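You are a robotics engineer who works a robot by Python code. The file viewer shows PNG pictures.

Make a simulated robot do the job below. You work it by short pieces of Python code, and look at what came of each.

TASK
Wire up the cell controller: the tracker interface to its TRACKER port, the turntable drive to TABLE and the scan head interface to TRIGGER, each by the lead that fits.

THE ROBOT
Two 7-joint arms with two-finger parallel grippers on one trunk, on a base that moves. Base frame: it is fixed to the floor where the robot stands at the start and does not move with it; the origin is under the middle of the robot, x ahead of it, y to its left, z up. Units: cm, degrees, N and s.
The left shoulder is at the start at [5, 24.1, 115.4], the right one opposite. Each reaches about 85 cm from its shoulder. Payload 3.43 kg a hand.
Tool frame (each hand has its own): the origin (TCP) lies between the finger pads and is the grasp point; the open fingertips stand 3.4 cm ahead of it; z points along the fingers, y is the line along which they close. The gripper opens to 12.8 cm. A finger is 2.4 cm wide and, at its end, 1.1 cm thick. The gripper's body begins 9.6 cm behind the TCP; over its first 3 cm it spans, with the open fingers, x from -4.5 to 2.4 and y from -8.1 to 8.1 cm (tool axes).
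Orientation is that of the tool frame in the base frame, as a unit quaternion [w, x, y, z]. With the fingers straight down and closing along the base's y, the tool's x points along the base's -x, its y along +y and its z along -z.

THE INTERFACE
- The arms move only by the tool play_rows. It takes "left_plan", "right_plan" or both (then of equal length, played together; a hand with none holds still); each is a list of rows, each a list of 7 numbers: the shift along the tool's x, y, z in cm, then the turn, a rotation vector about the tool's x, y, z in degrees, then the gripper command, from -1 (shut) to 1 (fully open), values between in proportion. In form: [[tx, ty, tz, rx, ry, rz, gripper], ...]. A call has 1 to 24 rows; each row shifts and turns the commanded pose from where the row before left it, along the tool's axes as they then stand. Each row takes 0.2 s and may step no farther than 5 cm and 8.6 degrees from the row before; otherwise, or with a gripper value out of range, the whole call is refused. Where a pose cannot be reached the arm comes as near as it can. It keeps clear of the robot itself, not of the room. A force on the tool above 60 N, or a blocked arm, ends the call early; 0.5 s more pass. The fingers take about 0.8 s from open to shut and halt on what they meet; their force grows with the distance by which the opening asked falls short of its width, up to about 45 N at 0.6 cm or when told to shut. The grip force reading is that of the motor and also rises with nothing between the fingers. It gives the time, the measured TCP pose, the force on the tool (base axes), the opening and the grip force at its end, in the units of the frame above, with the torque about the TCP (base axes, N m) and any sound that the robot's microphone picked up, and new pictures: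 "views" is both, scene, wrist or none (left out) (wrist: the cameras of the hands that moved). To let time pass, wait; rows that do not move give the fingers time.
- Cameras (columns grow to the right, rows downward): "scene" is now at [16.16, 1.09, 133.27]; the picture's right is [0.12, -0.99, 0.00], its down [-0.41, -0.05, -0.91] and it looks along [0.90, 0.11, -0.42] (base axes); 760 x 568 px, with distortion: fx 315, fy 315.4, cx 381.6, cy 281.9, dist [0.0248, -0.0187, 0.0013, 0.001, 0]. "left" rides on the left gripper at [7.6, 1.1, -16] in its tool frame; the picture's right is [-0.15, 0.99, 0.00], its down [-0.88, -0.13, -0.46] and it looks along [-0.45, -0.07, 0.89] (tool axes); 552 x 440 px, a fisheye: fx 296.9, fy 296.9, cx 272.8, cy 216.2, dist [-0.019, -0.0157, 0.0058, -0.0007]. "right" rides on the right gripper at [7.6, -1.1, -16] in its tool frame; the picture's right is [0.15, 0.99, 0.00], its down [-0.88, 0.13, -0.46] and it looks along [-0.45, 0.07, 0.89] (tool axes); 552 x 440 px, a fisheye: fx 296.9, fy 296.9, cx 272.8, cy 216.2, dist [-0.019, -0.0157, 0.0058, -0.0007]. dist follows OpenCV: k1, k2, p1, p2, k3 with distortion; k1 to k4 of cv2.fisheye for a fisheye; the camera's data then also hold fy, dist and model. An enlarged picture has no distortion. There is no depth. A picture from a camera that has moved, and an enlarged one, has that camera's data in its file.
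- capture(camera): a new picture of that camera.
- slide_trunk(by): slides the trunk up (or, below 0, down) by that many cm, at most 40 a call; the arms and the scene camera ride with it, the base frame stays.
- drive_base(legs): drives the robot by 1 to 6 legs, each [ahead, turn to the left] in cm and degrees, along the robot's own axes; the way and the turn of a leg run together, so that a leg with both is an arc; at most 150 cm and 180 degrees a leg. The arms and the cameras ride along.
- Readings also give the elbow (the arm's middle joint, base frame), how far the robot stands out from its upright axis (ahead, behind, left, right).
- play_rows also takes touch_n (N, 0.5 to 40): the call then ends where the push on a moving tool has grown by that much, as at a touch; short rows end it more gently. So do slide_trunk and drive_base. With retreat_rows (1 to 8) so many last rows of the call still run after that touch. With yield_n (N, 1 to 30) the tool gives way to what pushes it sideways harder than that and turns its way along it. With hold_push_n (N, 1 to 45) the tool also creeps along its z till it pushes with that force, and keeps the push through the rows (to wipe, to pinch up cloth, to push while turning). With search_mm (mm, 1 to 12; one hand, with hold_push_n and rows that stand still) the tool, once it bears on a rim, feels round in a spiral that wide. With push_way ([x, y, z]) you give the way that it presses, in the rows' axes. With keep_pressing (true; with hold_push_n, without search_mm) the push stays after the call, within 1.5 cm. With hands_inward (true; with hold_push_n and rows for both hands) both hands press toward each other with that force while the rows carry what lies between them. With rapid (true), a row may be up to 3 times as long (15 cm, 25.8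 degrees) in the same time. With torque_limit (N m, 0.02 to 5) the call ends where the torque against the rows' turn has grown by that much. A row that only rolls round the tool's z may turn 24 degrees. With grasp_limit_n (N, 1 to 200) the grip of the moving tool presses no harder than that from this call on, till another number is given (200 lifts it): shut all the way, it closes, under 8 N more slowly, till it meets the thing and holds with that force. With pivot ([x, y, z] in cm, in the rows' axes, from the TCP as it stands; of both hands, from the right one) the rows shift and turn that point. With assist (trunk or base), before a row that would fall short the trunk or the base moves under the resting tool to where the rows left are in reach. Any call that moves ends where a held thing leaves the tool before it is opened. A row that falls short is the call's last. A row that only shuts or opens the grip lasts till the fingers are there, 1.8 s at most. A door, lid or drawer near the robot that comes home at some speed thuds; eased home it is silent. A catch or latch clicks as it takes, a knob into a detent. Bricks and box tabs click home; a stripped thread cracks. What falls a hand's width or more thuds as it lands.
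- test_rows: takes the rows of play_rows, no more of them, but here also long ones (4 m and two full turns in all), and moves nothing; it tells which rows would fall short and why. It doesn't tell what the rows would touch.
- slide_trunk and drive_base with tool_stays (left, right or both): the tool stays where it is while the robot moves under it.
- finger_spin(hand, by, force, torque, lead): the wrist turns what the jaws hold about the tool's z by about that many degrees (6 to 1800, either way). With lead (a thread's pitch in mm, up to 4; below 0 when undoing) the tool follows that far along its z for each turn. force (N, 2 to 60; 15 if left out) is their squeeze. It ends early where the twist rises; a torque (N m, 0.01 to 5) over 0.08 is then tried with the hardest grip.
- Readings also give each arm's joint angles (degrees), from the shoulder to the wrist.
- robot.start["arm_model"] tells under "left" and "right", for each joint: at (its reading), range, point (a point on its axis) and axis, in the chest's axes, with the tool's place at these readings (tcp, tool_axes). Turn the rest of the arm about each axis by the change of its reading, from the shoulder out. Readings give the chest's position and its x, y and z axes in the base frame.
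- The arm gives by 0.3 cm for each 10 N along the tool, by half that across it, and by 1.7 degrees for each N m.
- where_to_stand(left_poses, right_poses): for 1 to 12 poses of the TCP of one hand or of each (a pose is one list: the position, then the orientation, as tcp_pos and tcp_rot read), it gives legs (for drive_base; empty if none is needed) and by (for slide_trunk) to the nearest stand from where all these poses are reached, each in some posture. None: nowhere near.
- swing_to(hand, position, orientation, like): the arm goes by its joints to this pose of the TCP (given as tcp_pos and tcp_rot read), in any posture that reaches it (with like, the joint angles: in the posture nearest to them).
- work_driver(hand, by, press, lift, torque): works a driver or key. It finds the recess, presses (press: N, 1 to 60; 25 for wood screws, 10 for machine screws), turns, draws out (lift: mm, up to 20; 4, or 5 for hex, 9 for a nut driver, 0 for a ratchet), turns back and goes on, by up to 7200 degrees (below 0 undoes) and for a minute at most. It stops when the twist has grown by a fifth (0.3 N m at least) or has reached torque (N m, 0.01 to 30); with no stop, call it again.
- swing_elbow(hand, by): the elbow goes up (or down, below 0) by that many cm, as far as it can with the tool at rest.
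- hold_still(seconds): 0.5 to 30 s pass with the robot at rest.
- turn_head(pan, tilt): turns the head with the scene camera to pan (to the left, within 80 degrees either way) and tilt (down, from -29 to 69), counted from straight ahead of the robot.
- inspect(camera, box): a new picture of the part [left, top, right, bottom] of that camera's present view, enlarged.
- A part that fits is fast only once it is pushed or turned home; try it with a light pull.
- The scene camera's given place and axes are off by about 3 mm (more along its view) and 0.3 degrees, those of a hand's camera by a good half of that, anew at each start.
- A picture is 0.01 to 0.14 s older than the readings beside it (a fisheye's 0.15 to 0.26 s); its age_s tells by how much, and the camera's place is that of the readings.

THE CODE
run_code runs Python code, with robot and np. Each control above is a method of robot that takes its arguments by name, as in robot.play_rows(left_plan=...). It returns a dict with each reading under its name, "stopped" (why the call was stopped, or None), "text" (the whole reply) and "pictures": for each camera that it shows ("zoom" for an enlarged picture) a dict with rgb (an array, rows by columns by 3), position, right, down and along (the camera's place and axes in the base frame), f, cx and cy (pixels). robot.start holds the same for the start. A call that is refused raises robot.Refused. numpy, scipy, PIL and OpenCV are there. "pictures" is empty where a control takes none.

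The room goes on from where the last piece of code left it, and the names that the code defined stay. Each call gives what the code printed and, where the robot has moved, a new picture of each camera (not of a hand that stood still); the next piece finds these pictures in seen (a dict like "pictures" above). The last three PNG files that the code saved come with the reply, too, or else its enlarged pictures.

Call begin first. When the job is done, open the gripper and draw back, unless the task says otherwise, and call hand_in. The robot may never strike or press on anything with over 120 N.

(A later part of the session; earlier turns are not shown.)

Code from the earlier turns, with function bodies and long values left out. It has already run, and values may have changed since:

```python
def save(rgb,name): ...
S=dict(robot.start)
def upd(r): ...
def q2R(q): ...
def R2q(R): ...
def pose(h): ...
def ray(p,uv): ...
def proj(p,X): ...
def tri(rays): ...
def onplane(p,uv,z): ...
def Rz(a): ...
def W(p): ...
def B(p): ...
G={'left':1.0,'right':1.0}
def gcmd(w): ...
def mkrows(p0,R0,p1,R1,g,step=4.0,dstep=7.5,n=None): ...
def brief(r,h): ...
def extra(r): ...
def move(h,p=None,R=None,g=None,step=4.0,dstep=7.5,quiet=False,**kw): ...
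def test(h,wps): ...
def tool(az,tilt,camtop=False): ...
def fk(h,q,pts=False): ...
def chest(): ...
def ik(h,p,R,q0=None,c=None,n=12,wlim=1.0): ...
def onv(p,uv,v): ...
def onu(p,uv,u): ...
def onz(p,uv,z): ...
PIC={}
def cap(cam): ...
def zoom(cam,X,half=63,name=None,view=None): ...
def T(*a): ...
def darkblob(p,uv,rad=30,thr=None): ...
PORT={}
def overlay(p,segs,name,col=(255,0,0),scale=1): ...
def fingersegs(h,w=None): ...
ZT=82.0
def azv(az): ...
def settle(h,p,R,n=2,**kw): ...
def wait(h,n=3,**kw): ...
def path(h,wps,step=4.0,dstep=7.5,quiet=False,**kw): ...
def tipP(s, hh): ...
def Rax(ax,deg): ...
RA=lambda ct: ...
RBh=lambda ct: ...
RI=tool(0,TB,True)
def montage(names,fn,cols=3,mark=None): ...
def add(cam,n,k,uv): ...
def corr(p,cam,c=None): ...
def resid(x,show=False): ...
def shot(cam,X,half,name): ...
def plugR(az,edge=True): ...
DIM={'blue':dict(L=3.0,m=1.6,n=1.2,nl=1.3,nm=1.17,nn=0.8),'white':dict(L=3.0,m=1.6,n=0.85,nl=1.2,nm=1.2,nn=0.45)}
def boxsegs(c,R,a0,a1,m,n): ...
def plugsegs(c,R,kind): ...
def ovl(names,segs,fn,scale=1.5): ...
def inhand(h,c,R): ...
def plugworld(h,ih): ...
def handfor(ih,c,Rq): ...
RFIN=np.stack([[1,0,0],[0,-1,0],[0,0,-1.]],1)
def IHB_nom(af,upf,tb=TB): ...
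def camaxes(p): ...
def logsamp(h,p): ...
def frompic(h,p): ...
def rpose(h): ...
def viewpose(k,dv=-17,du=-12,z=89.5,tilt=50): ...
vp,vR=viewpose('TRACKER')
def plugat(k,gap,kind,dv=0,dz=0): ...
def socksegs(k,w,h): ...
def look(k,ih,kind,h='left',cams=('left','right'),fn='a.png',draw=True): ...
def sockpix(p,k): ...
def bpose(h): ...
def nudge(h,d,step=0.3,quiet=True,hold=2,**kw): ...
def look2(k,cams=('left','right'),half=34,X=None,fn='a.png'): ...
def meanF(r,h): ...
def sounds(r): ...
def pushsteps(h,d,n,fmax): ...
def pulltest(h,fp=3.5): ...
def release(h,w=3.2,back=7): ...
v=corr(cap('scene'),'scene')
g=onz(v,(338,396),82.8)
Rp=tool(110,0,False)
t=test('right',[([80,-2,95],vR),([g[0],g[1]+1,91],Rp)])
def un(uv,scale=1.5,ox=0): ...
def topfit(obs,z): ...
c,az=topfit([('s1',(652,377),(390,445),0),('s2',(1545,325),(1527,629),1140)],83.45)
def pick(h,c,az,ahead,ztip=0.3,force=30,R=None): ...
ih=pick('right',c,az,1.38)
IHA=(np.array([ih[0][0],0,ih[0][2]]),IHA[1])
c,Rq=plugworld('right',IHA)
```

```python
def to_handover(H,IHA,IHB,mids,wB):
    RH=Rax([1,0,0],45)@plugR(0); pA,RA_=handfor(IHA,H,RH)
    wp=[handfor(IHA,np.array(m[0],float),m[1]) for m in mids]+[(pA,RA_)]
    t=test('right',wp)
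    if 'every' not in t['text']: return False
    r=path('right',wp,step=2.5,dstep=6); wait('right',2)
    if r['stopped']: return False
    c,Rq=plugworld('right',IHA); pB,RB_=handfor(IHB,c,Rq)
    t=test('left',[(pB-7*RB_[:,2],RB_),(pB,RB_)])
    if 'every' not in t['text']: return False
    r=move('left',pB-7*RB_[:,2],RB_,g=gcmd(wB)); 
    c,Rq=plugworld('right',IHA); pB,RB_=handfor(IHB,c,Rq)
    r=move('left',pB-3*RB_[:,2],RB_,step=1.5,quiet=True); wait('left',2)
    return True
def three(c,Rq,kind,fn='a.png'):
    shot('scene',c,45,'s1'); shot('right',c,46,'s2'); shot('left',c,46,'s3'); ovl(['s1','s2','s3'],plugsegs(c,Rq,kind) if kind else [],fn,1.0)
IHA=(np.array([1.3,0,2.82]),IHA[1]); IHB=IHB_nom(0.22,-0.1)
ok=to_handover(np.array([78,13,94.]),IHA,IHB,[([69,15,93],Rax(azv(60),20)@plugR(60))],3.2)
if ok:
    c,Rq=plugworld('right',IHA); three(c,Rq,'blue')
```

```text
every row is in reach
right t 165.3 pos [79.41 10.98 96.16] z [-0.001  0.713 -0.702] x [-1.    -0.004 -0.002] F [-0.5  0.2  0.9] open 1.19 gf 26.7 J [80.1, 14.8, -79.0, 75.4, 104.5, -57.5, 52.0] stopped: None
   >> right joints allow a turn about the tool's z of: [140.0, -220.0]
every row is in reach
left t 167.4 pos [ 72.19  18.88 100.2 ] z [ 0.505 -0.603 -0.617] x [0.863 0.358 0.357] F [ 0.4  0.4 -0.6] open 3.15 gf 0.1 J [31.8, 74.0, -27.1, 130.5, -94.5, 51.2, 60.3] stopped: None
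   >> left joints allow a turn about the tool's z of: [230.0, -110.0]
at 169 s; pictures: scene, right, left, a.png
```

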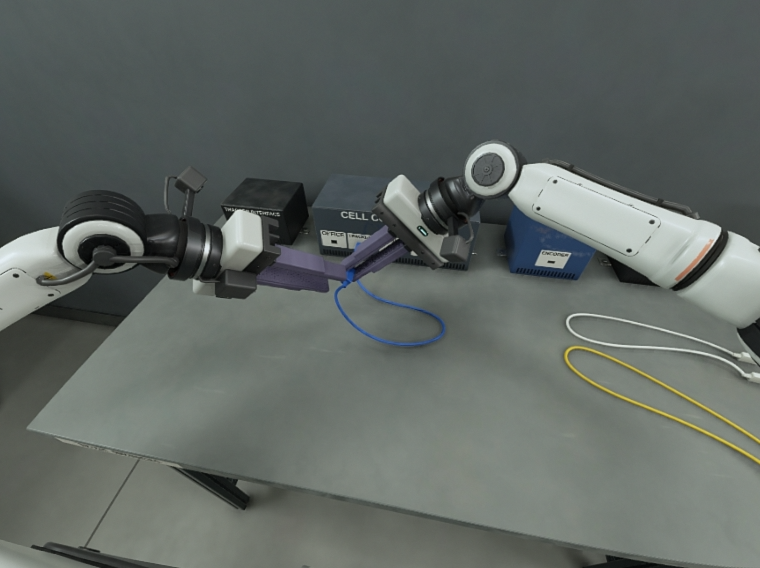

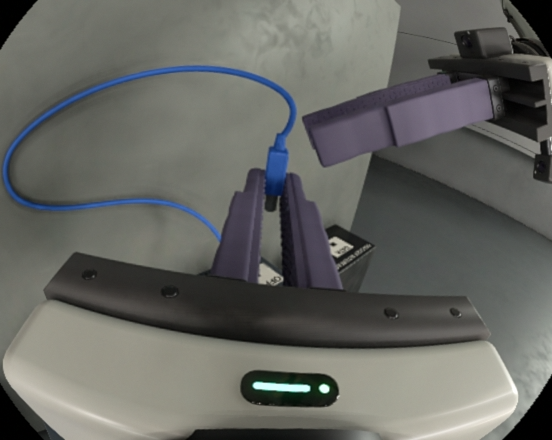

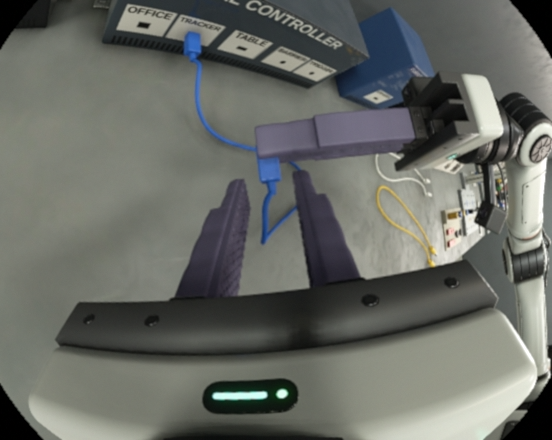

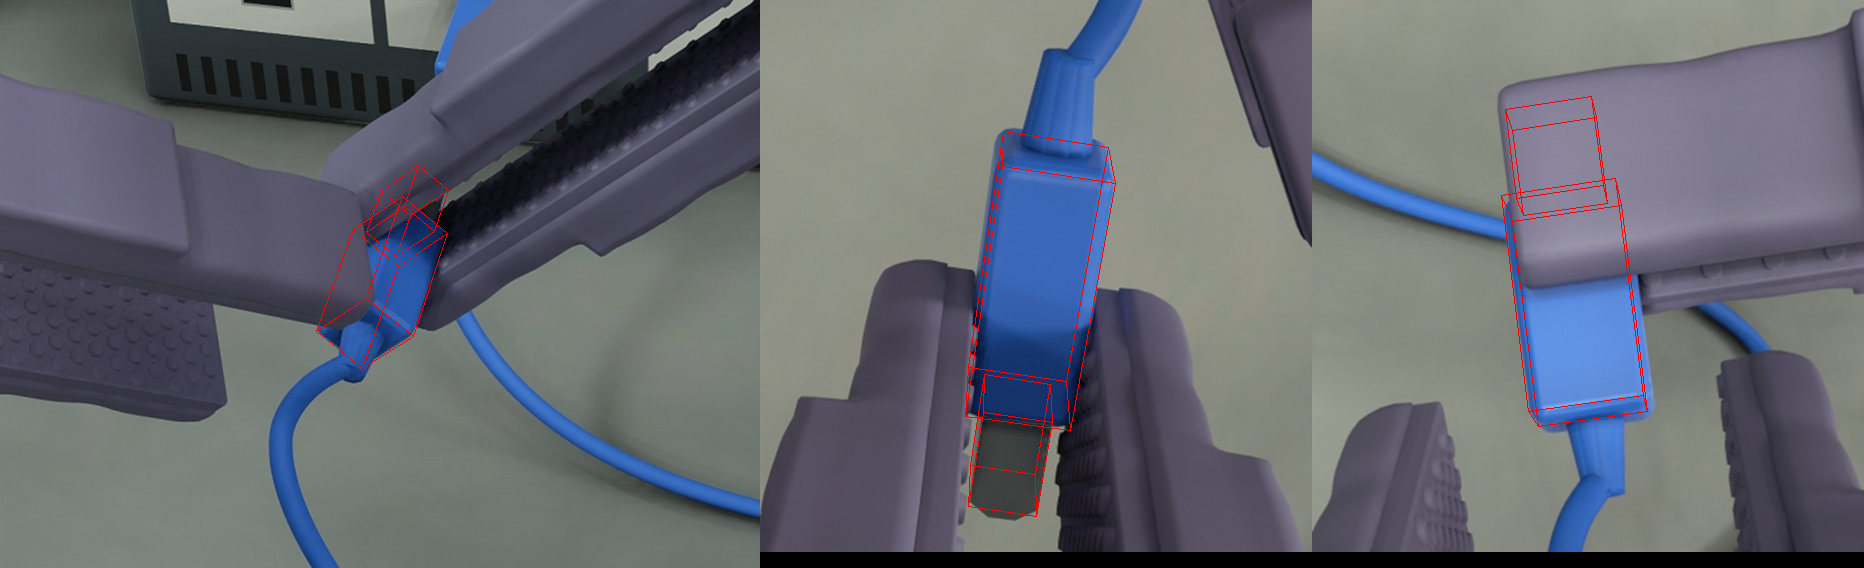

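```python
def take(IHA,IHB,wlo,whi,wA=3.0):
    c,Rq=plugworld('right',IHA); pB,RB_=handfor(IHB,c,Rq)
    r=move('left',pB,RB_,step=0.4,touch_n=3)
    if r['stopped']: return None
    c,Rq=plugworld('right',IHA); pB,RB_=handfor(IHB,c,Rq); e=RB_.T@(bpose('left')[0]-pB); print('err',e.round(2))
    if np.linalg.norm(e)>0.2: nudge('left',-0.7*RB_@e,hold=1)
    G['left']=-1
    r=wait('left',1,grasp_limit_n=40); r=wait('left',3); brief(r,'left'); brief(r,'right')
    c,Rq=plugworld('right',IHA); ih=inhand('left',c,Rq); print(ih)
    if not wlo<S['left_opening']<whi: return None
    G['right']=gcmd(wA); r=wait('right',1); r=wait('right',2)
    p,R=bpose('right'); r=move('right',p-7*R[:,2],R,step=1.0,quiet=True); wait('right',1)
    return (np.array([ih[0][0],0,ih[0][2]]),ih[1])
IHB1=take(IHA,IHB,1.3,1.7)
if IHB1 is not None:
    c,Rq=plugworld('left',IHB1); three(c,Rq,'blue')
```

```text
left t 171.0 pos [75.63 14.45 95.64] z [ 0.505 -0.609 -0.611] x [0.863 0.358 0.356] F [-0.1 -0.4  0.1] open 3.15 gf 0.1 J [34.9, 58.7, -35.7, 124.3, -109.3, 54.2, 62.9] stopped: None
   >> left joints allow a turn about the tool's z of: [240.0, -150.0]
err [-0.08 -0.03  0.19]
left t 173.4 pos [75.57 14.57 95.77] z [ 0.504 -0.611 -0.611] x [0.864 0.357 0.355] F [ 0.3 -0.2  0.9] open 1.48 gf 40.4 J [34.8, 59.0, -35.5, 124.6, -109.1, 54.2, 63.0] stopped: None
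right t 173.4 pos [79.4  11.   96.15] z [-0.001  0.712 -0.702] x [-1.    -0.005 -0.004] F [-0.1  1.1 -0.5] open 1.19 gf 26.4 J [79.9, 14.8, -79.1, 75.4, 104.4, -57.3, 51.9] stopped: None
(array([ 1.053, -0.031,  3.206]), array([[ 0.867, -0.004, -0.498],
       [ 0.001,  1.   , -0.007],
       [ 0.498,  0.006,  0.867]]))
at 177 s; pictures: scene, right, left, a.png
```

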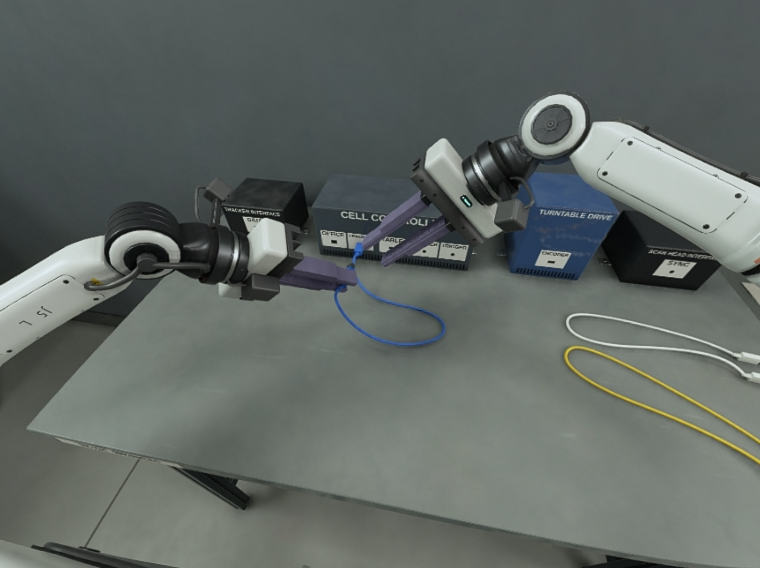

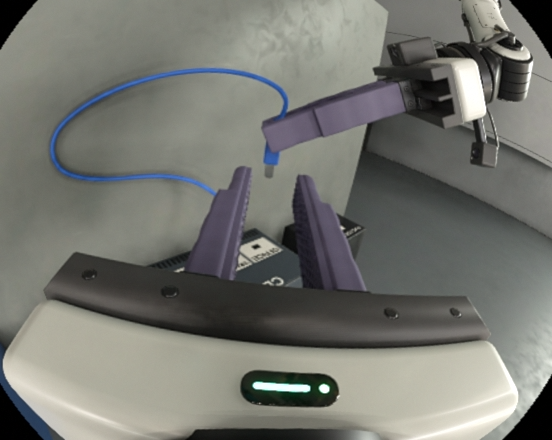

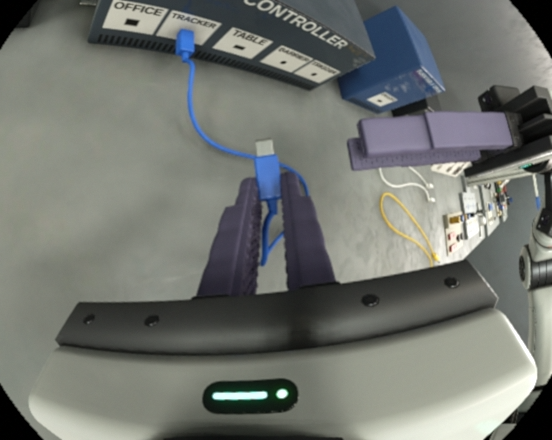

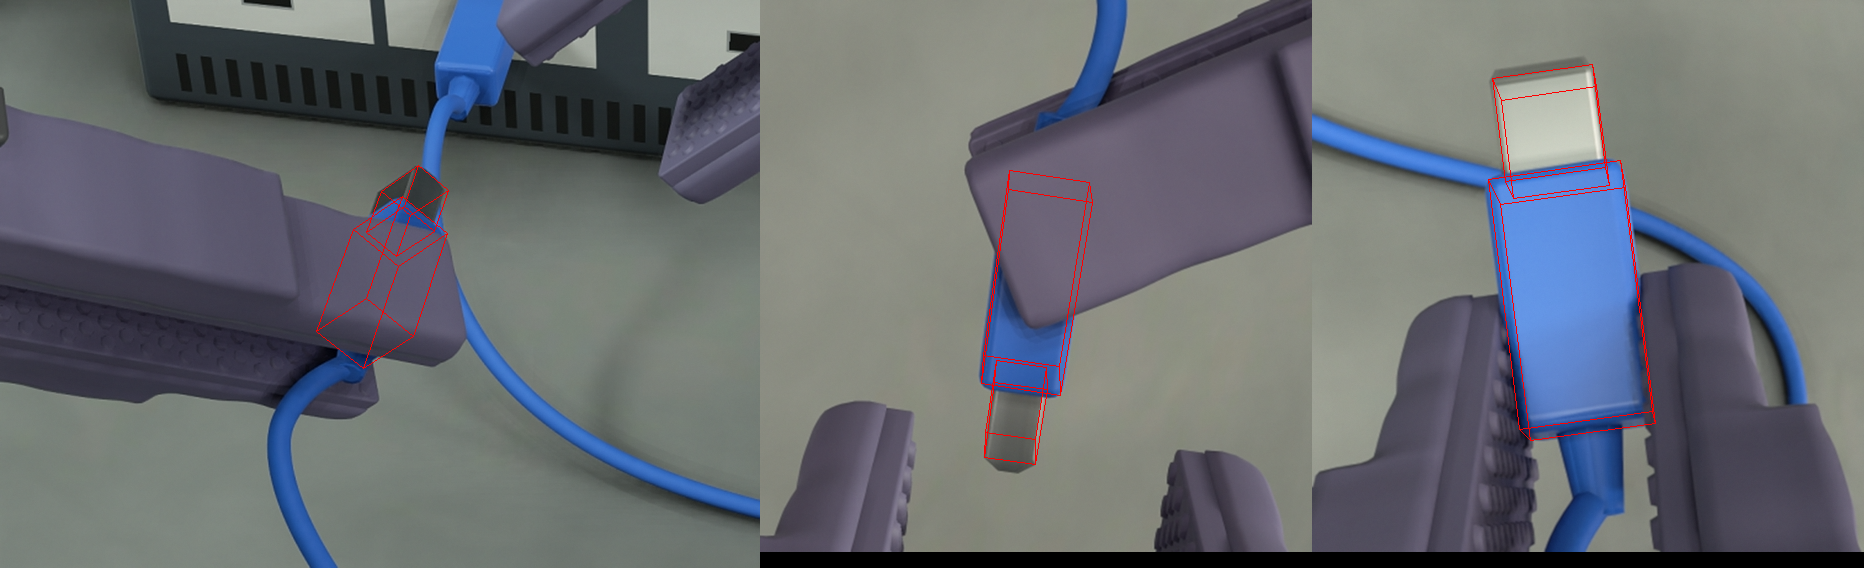

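```python
DIM['blue'].update(nl=1.27)
IHB1=(IHB1[0],IHB[1])
def approach(k,ih,kind,mids=(),gap=0.55,h='left',Rf=RFIN):
    wp=[handfor(ih,np.array(m,float),Rf) for m in mids]+[handfor(ih,plugat(k,4,kind,dz=1.5),Rf),handfor(ih,plugat(k,1.5,kind),Rf)]
    t=test(h,wp)
    if 'every' not in t['text']: return False
    r=path(h,wp,step=2,dstep=5)
    if r['stopped']: return False
    wait(h,1); p2,R2=handfor(ih,plugat(k,gap,kind),Rf); r=move(h,p2,R2,step=0.4,touch_n=4); wait(h,2); return True
ok=approach('DATA',IHB1,'blue',mids=[(82,30,90)])
vp,vR=viewpose('DATA',dv=-19,du=-13,z=90.5)
t=test('right',[(vp+[0,0,4],vR),(vp,vR)])
if ok and 'every' in t['text']:
    r=path('right',[(vp+[0,0,4],vR,gcmd(7)),(vp,vR)]); wait('right',2)
    look2('DATA')
```

```text
every row is in reach
left t 181.1 pos [91.26 40.13 88.91] z [ 0.502  0.002 -0.865] x [ 0.865 -0.004  0.502] F [-0.1  0.8  0.1] open 1.48 gf 39.8 J [56.2, 51.2, -47.1, 78.1, -122.6, 71.2, 17.9] stopped: None
   >> left joints allow a turn about the tool's z of: [190.0, -180.0]
left t 182.4 pos [91.98 40.22 88.74] z [ 0.502  0.001 -0.865] x [ 0.865 -0.003  0.502] F [-0.3 -0.1 -0.1] open 1.48 gf 39.5 J [57.2, 49.9, -47.3, 75.7, -122.8, 70.9, 16.7] stopped: None
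   >> left joints allow a turn about the tool's z of: [190.0, -180.0]
every row is in reach
right t 185.6 pos [84.76 20.84 90.55] z [ 0.427  0.634 -0.645] x [-0.362 -0.533 -0.764] F [-0.5  0.7 -0.1] open 6.98 gf 0.0 J [80.5, -2.0, -95.6, 67.7, 63.5, -34.2, 25.9] stopped: None
   >> right joints allow a turn about the tool's z of: [170.0, -200.0]
at 186 s; pictures: scene, right, left, a.png
```

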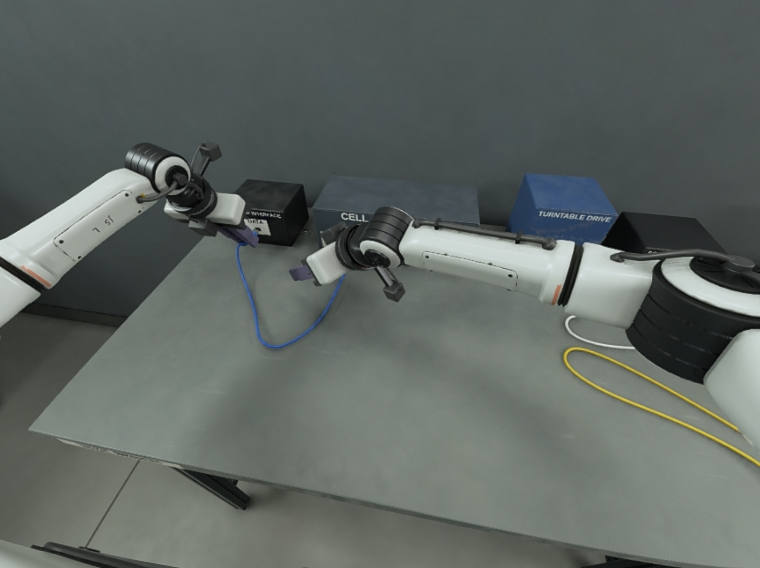

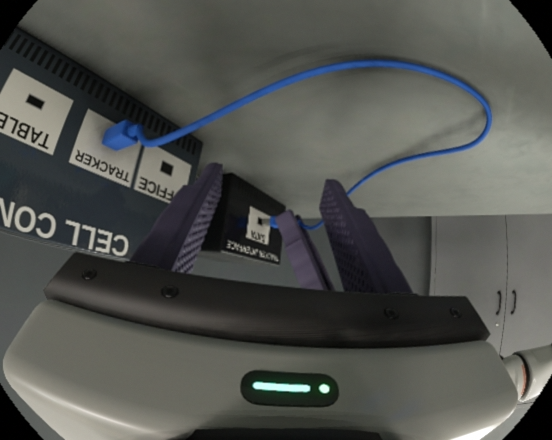

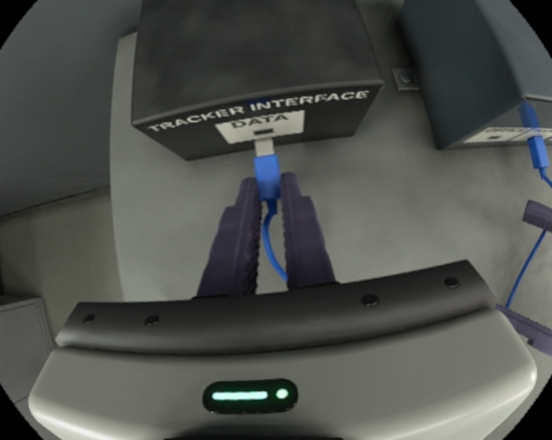

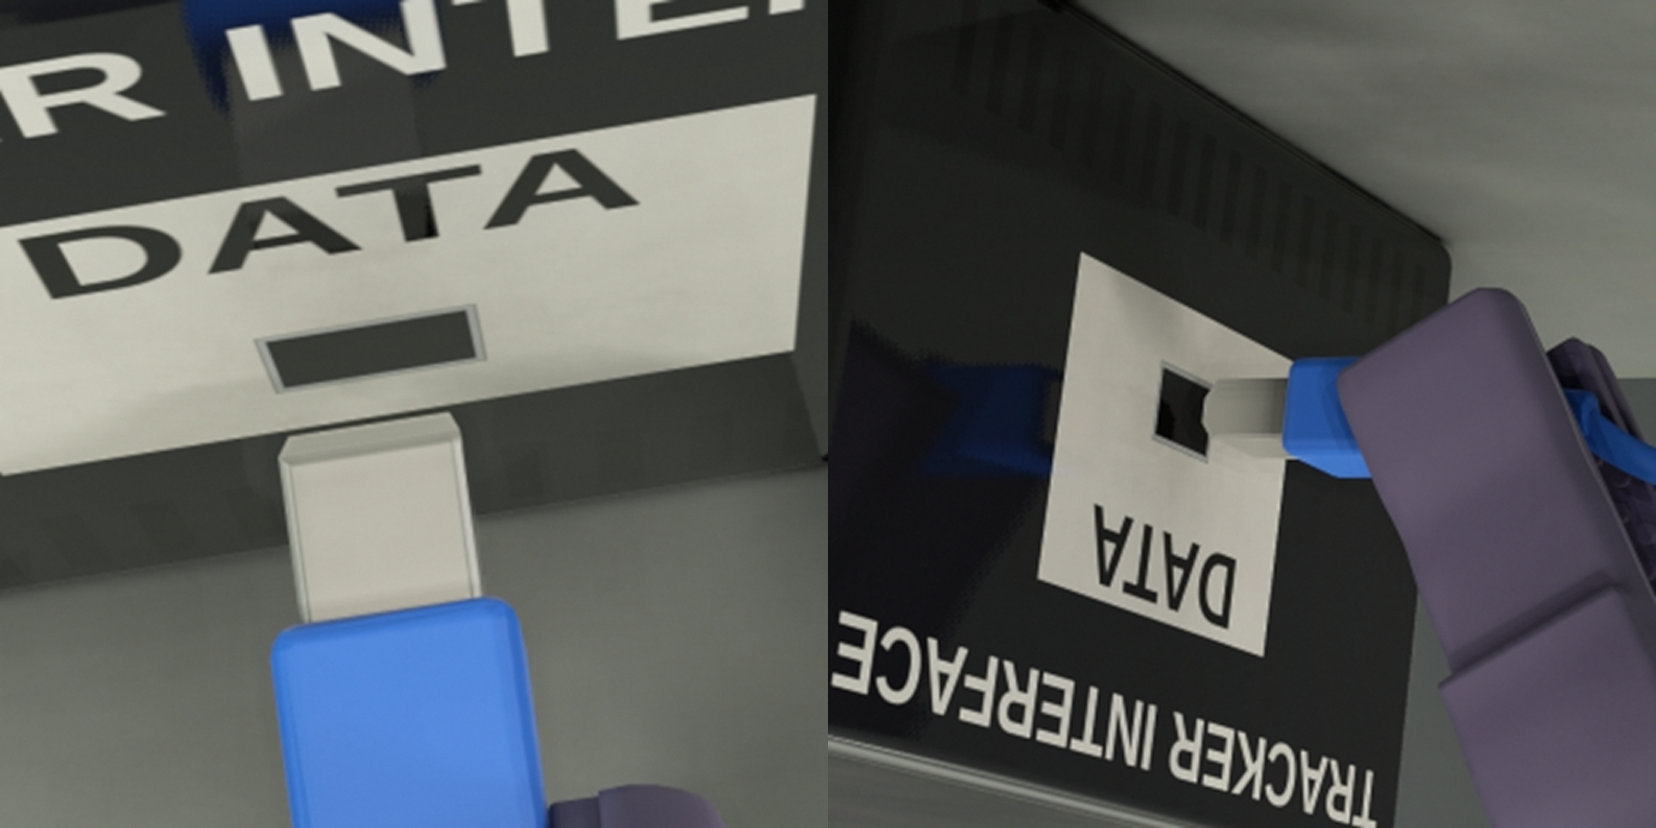

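```python
def relerr(k,obs):
    """obs: (cam, ox, socket px, socket offset, plug px, plug offset from tip centre) -> tip centre minus socket centre"""
    rays=[]
    for cam,ox,spx,so,ppx,po in obs:
        p=PIC['v_'+cam]; sh=proj(p,W(PORT[k]+np.array(so)))-np.array(un(spx,ox=ox))
        o_,d_=ray(p,np.array(un(ppx,ox=ox))+sh); rays.append((o_-W(po),d_))
    X,e=tri(rays); return B(X)-PORT[k],e
e,res=relerr('DATA',[('left',0,(371,349),(0,0,0),(369,425),(0,0,0.15)),('right',828,(1161,402),(0,-0.65,0),(1203,406),(0,-0.52,0))]); print(e,res)
nudge('left',[0.3,-e[1],-e[2]]); look2('DATA')
```

```text
[-0.541  0.062  0.007] [0.008, 0.008]
at 187 s; pictures: scene, left, a.png
```

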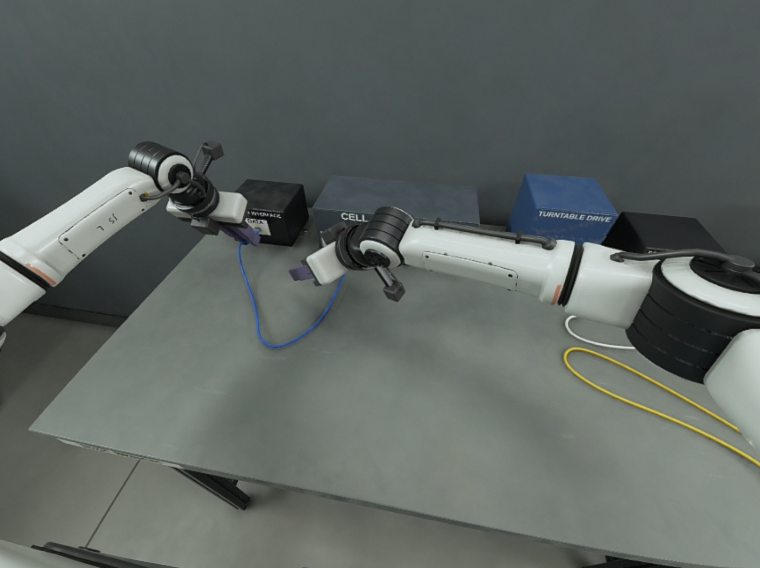

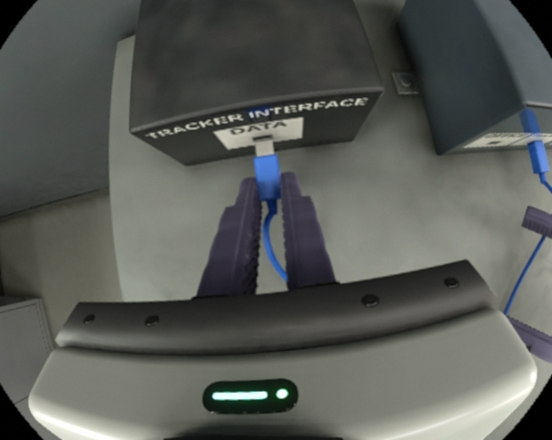

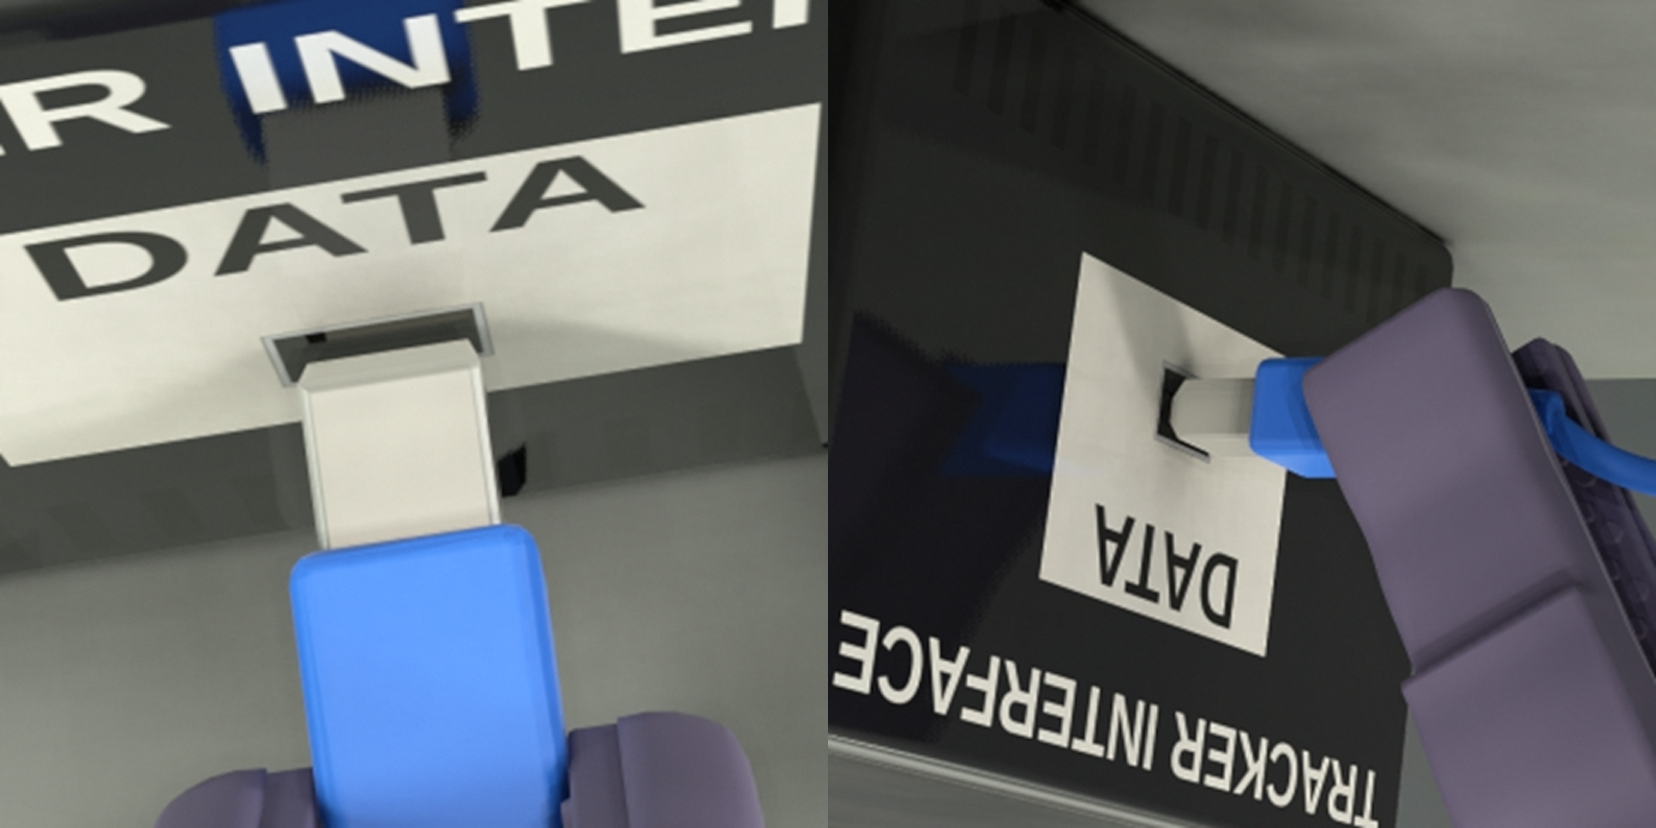

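```python
u0=bpose('left')[0]
r=nudge('left',[1.4,0.03,0],step=0.1,quiet=False,hold=2,touch_n=6); d=bpose('left')[0]-u0; print(d)
if d[0]>0.45: r=pushsteps('left',[0.15,0,0],12,18)
look2('DATA')
```

```text
left t 190.4 pos [93.3  40.19 88.84] z [ 0.496  0.001 -0.868] x [ 0.868 -0.002  0.496] F [ 0.4  0.2 -0.3] open 1.48 gf 39.6 J [59.3, 47.5, -48.9, 70.8, -122.5, 70.0, 14.9] stopped: stopped in row 14 (left hand): the force on the tool changed by as much as was asked; the commanded pose now lies on the row's line, as far along as the tool got
   >> left joints allow a turn about the tool's z of: [190.0, -180.0]
   >> stopped in row 14 (left hand): the force on the tool changed by as much as was asked; the commanded pose now lies on the row's line, as far along as the tool got
[ 0.961  0.068 -0.015]
0 [93.31 40.21 88.77] F [-5.  -1.   0.4] open 1.48 [] None
1 [93.43 40.2  88.78] F [-7.4 -1.1  0.3] open 1.48 [] None
2 [93.44 40.2  88.79] F [-8.4 -1.6 -0.2] open 1.48 [] None
3 [93.5  40.27 88.83] F [-10.6  -1.8   0. ] open 1.48 [] None
4 [93.54 40.25 88.74] F [-12.6  -2.2   0.5] open 1.48 [] None
5 [93.81 40.16 88.82] F [-9.4 -1.9 -0.1] open 1.48 ['heard: snap'] None
6 [93.87 40.23 88.79] F [-9.9 -1.3 -0.5] open 1.48 [] None
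7 [93.87 40.22 88.79] F [-14.3  -0.7   1.7] open 1.48 [] None
8 [93.91 40.21 88.8 ] F [-18.7  -1.8   2.8] open 1.48 [] None
at 198 s; pictures: scene, left, a.png
```

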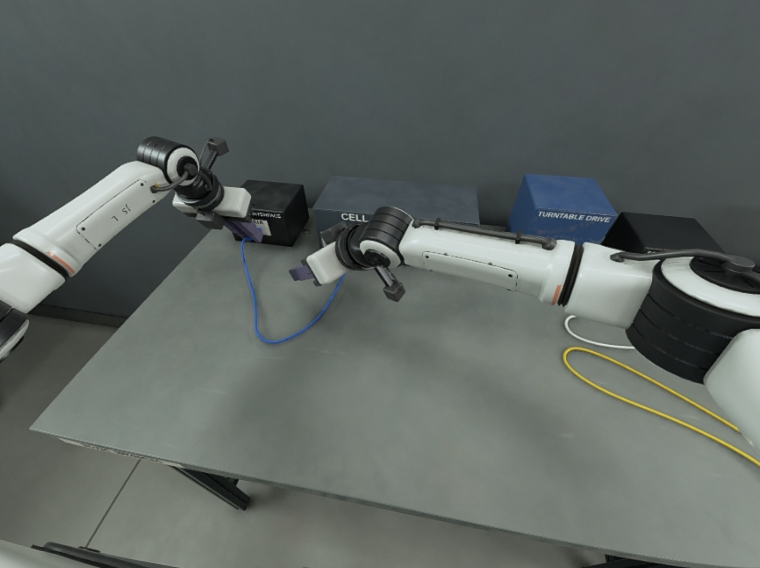

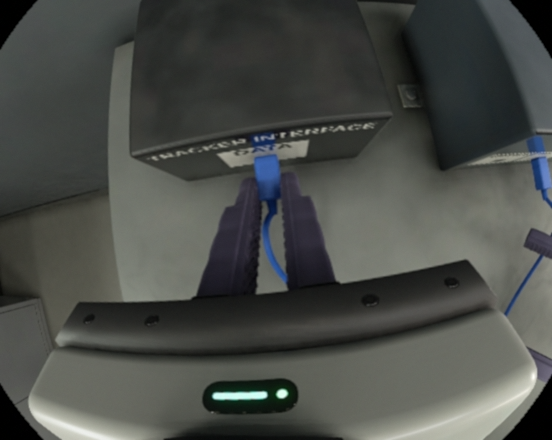

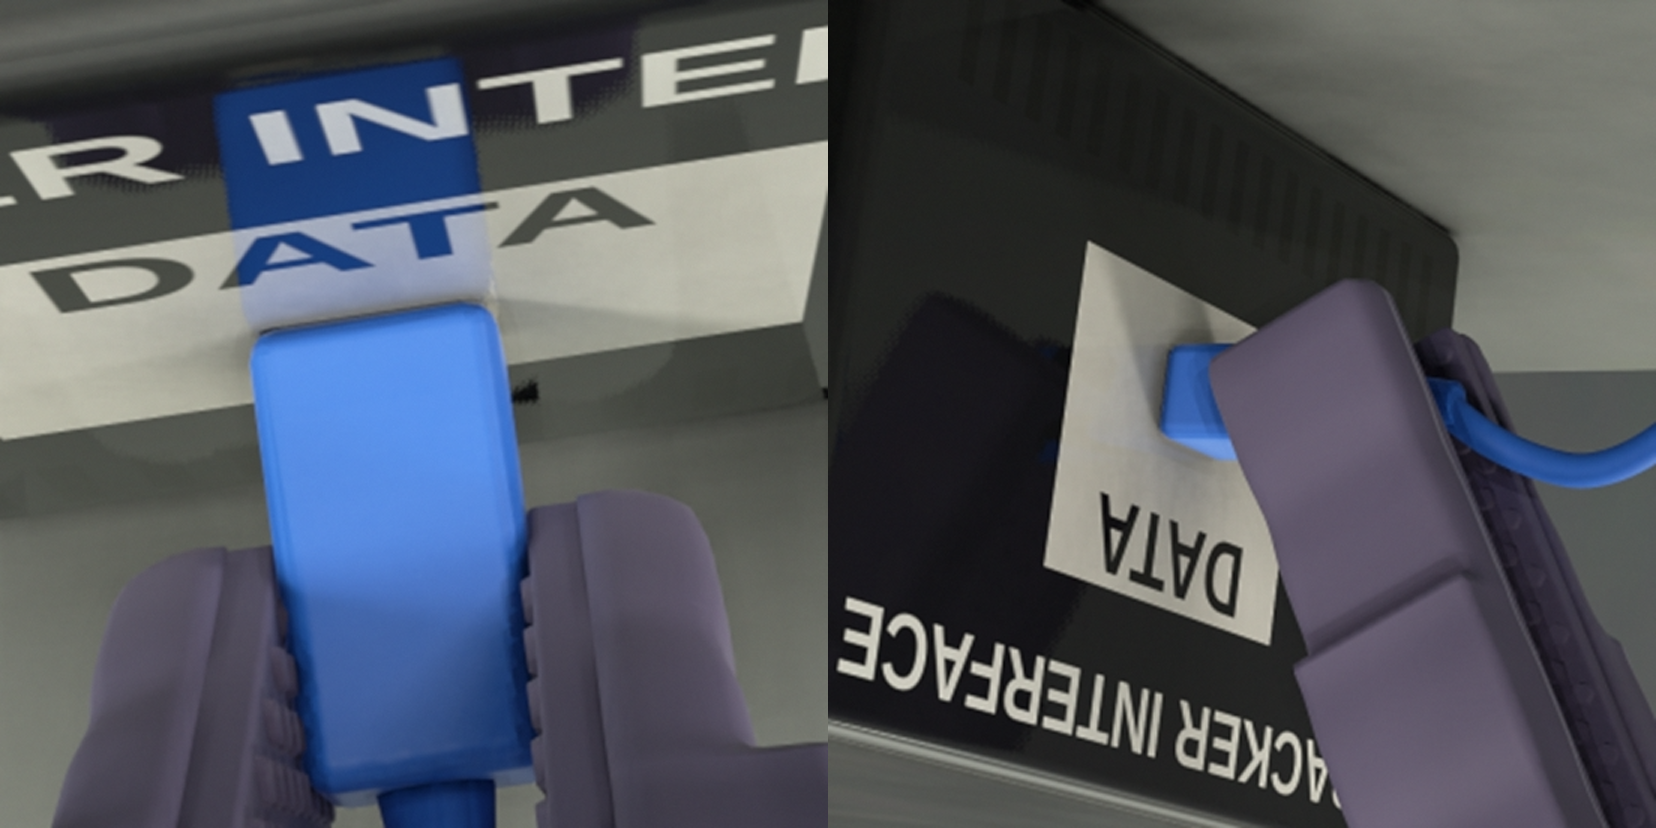

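```python
pulltest('left')
release('left')
look2('DATA',half=46,X=PORT['DATA']+[-1.5,0,0])
pr,Rr=bpose('right')
t=test('right',[(pr+[-4,-4,9],Rr),([72,-30,106],tool(0,25))])
if 'every' in t['text']: r=path('right',[(pr+[-4,-4,9],Rr),([72,-30,106],tool(0,25))])
t=test('left',[([76,32,104],RI)])
if 'every' in t['text']: r=move('left',[76,32,104],RI)
```

```text
0 -0.35 [93.92 40.19 88.77] F [-9.3  0.1 -0.1] []
1 -0.33 [93.82 40.26 88.76] F [ 0.1 -0.7  0.3] []
2 -0.1 [93.82 40.26 88.76] F [ 2.1 -0.1  0.2] []
3 -0.05 [93.82 40.26 88.76] F [ 2.8  0.1 -0.2] []
4 -0.05 [93.82 40.26 88.76] F [2.7 0.1 0.1] []
5 -0.05 [93.8  40.21 88.68] F [ 5.1 -0.9 -0.1] []
relaxed [-2.5 -0.7 -0.3] [93.84 40.16 88.76] []
3.15 []
left t 210.1 pos [90.48 40.25 94.81] z [ 0.505 -0.002 -0.863] x [0.863 0.003 0.505] F [ 0.9  0.5 -0.7] open 3.15 gf 0.0 J [61.5, 53.5, -46.7, 81.4, -119.7, 77.4, 18.8] stopped: None
   >> left joints allow a turn about the tool's z of: [190.0, -180.0]
every row is in reach
right t 213.8 pos [ 71.83 -30.5  105.84] z [ 0.426  0.007 -0.905] x [-0.905  0.001 -0.426] F [ 0.1 -0.3  0.1] open 6.98 gf 0.0 J [104.8, 71.5, -82.8, 123.9, 86.0, -89.3, 52.0] stopped: None
   >> right joints allow a turn about the tool's z of: [120.0, -220.0]
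every row is in reach
left t 215.2 pos [ 76.03  31.84 104.44] z [ 0.503  0.002 -0.864] x [0.864 0.002 0.503] F [ 0.5 -0.3  0.2] open 3.15 gf 0.1 J [63.4, 64.5, -39.7, 120.4, -110.3, 97.6, 44.7] stopped: None
   >> left joints allow a turn about the tool's z of: [220.0, -130.0]
at 215 s; pictures: scene, right, left, a.png
```

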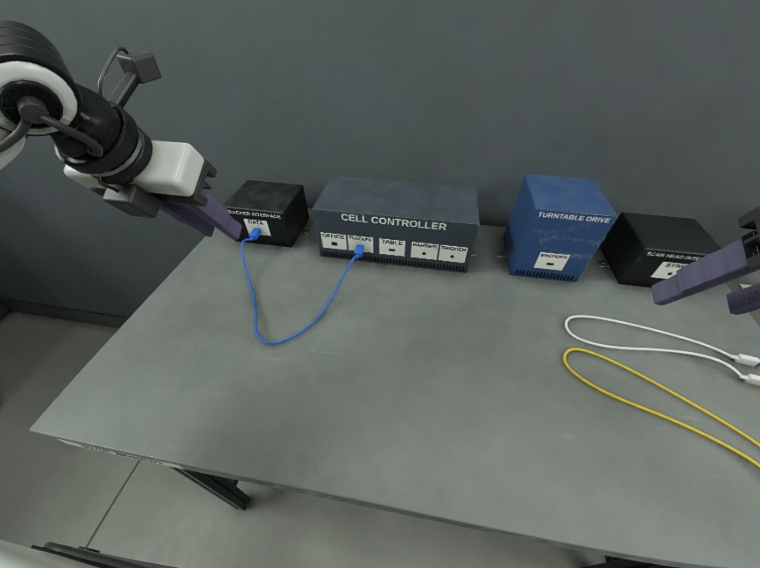

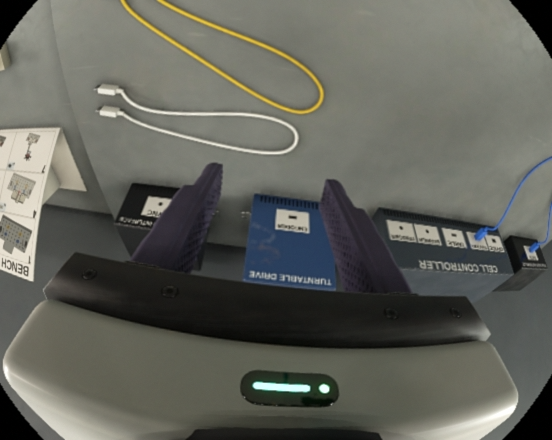

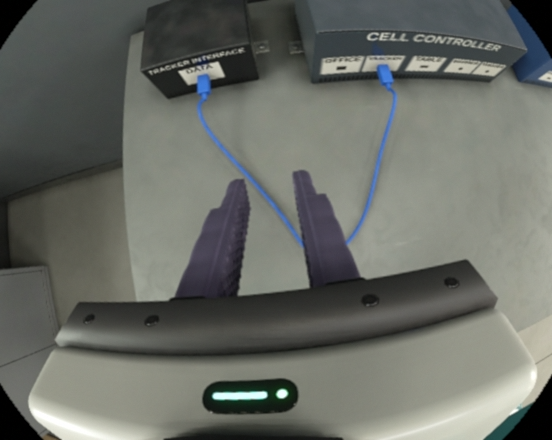

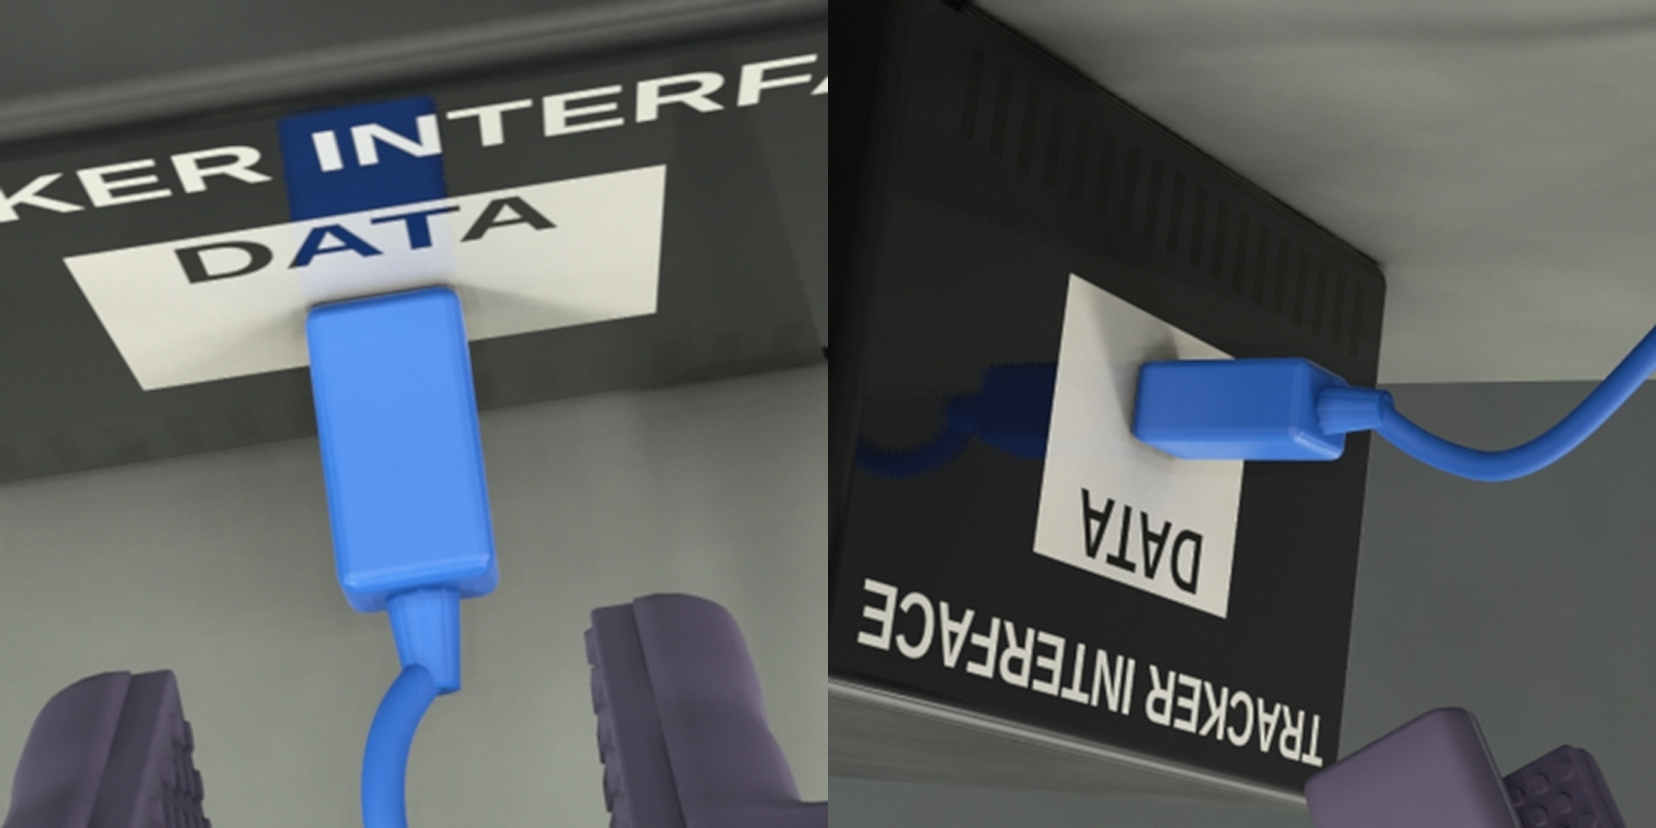

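```python
def basepose():
    x,y,hd=S['robot x, y, heading']; return B([x,y,0])[:2].round(1),round(hd-21.4,1)
print(basepose())
r=upd(robot.drive_base(legs=[[-10,0],[0,50],[-28.7,0],[0,-49.7]])); print(r['stopped'],basepose(),S['stands out'])
```

```text
(array([27. , -0.1]), -0.3)
None (array([ -1.3, -21.1]), -1.1) [51.2, 28.0, 58.7, 59.2]
at 222 s; pictures: scene, right, left
```

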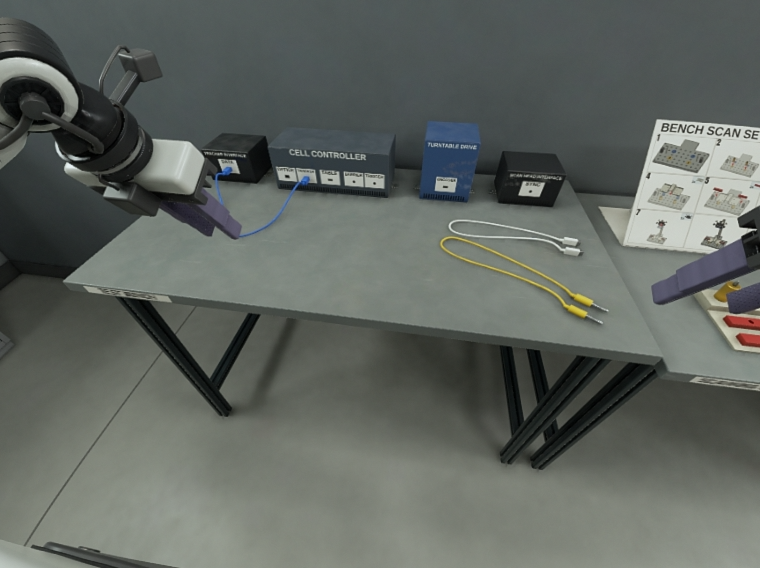

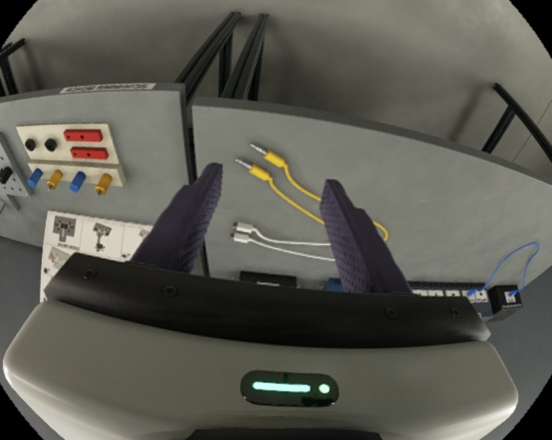

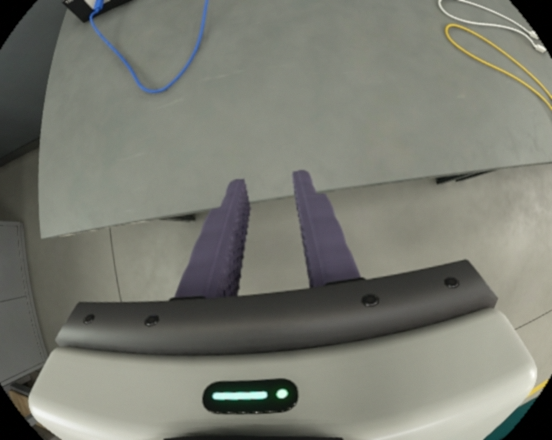

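```python
sc=seen['scene']; print(onz(sc,(505,462),0),onz(sc,(535,467),0),onz(sc,(660,360),82))
r=upd(robot.drive_base(legs=[[28,1.0]])); print(r['stopped'],basepose())
r=upd(robot.turn_head(pan=-25,tilt=45))
```

```text
[ 56.606 -59.521   0.   ] [ 56.661 -70.175   0.   ] [ 50.272 -63.094  82.   ]
None (array([ 26.4, -21.8]), -0.3)
at 226 s; pictures: scene, right, left
```

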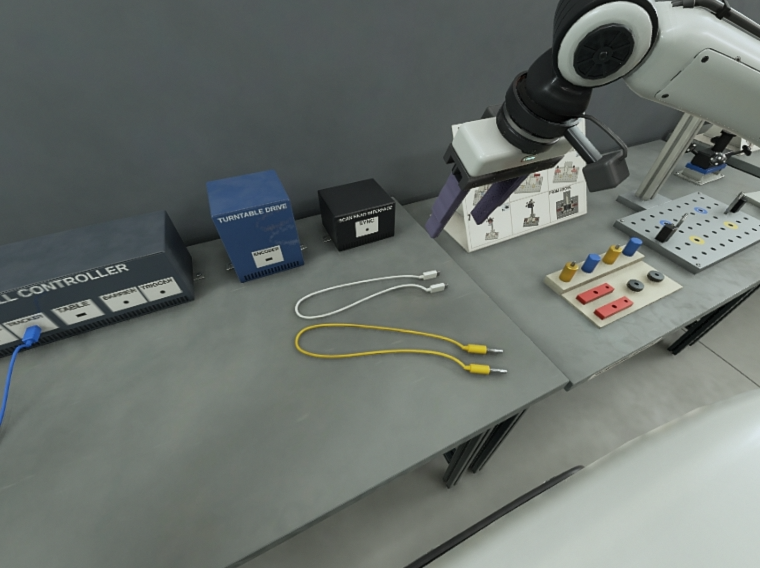

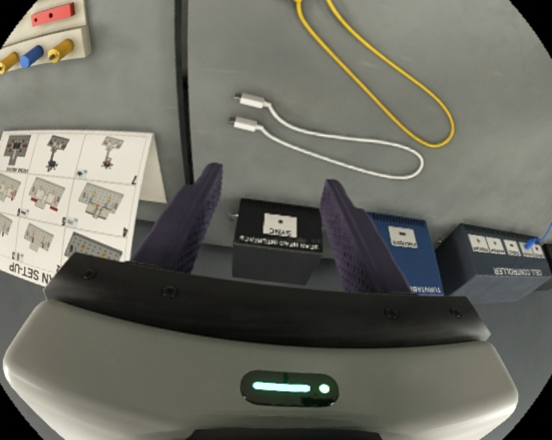

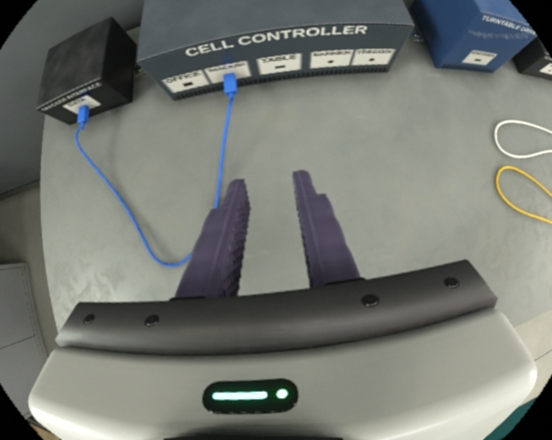

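```python
v=corr(cap('scene'),'scene'); vr=corr(cap('right'),'right')
print('sheet corners',T((v,(468,252)),(vr,(154,133))),T((v,(452,125)),(vr,(124,285))))
g1=onz(v,(429,275),82.8); g2=onz(v,(437,288),82.8); print(g1,g2)
shot('scene',(g1+g2)/2,40,'s1'); shot('right',(g1+g2)/2,46,'s2')
ovl(['s1','s2'],[],'a.png')
```

```text
sheet corners (array([ 88.47, -71.28,  78.78]), [0.011, 0.011]) (array([107.85, -74.92, 100.75]), [1.933, 1.933])
[ 81.942 -55.343  82.8  ] [ 77.869 -54.827  82.8  ]
at 226 s; pictures: a.png
```

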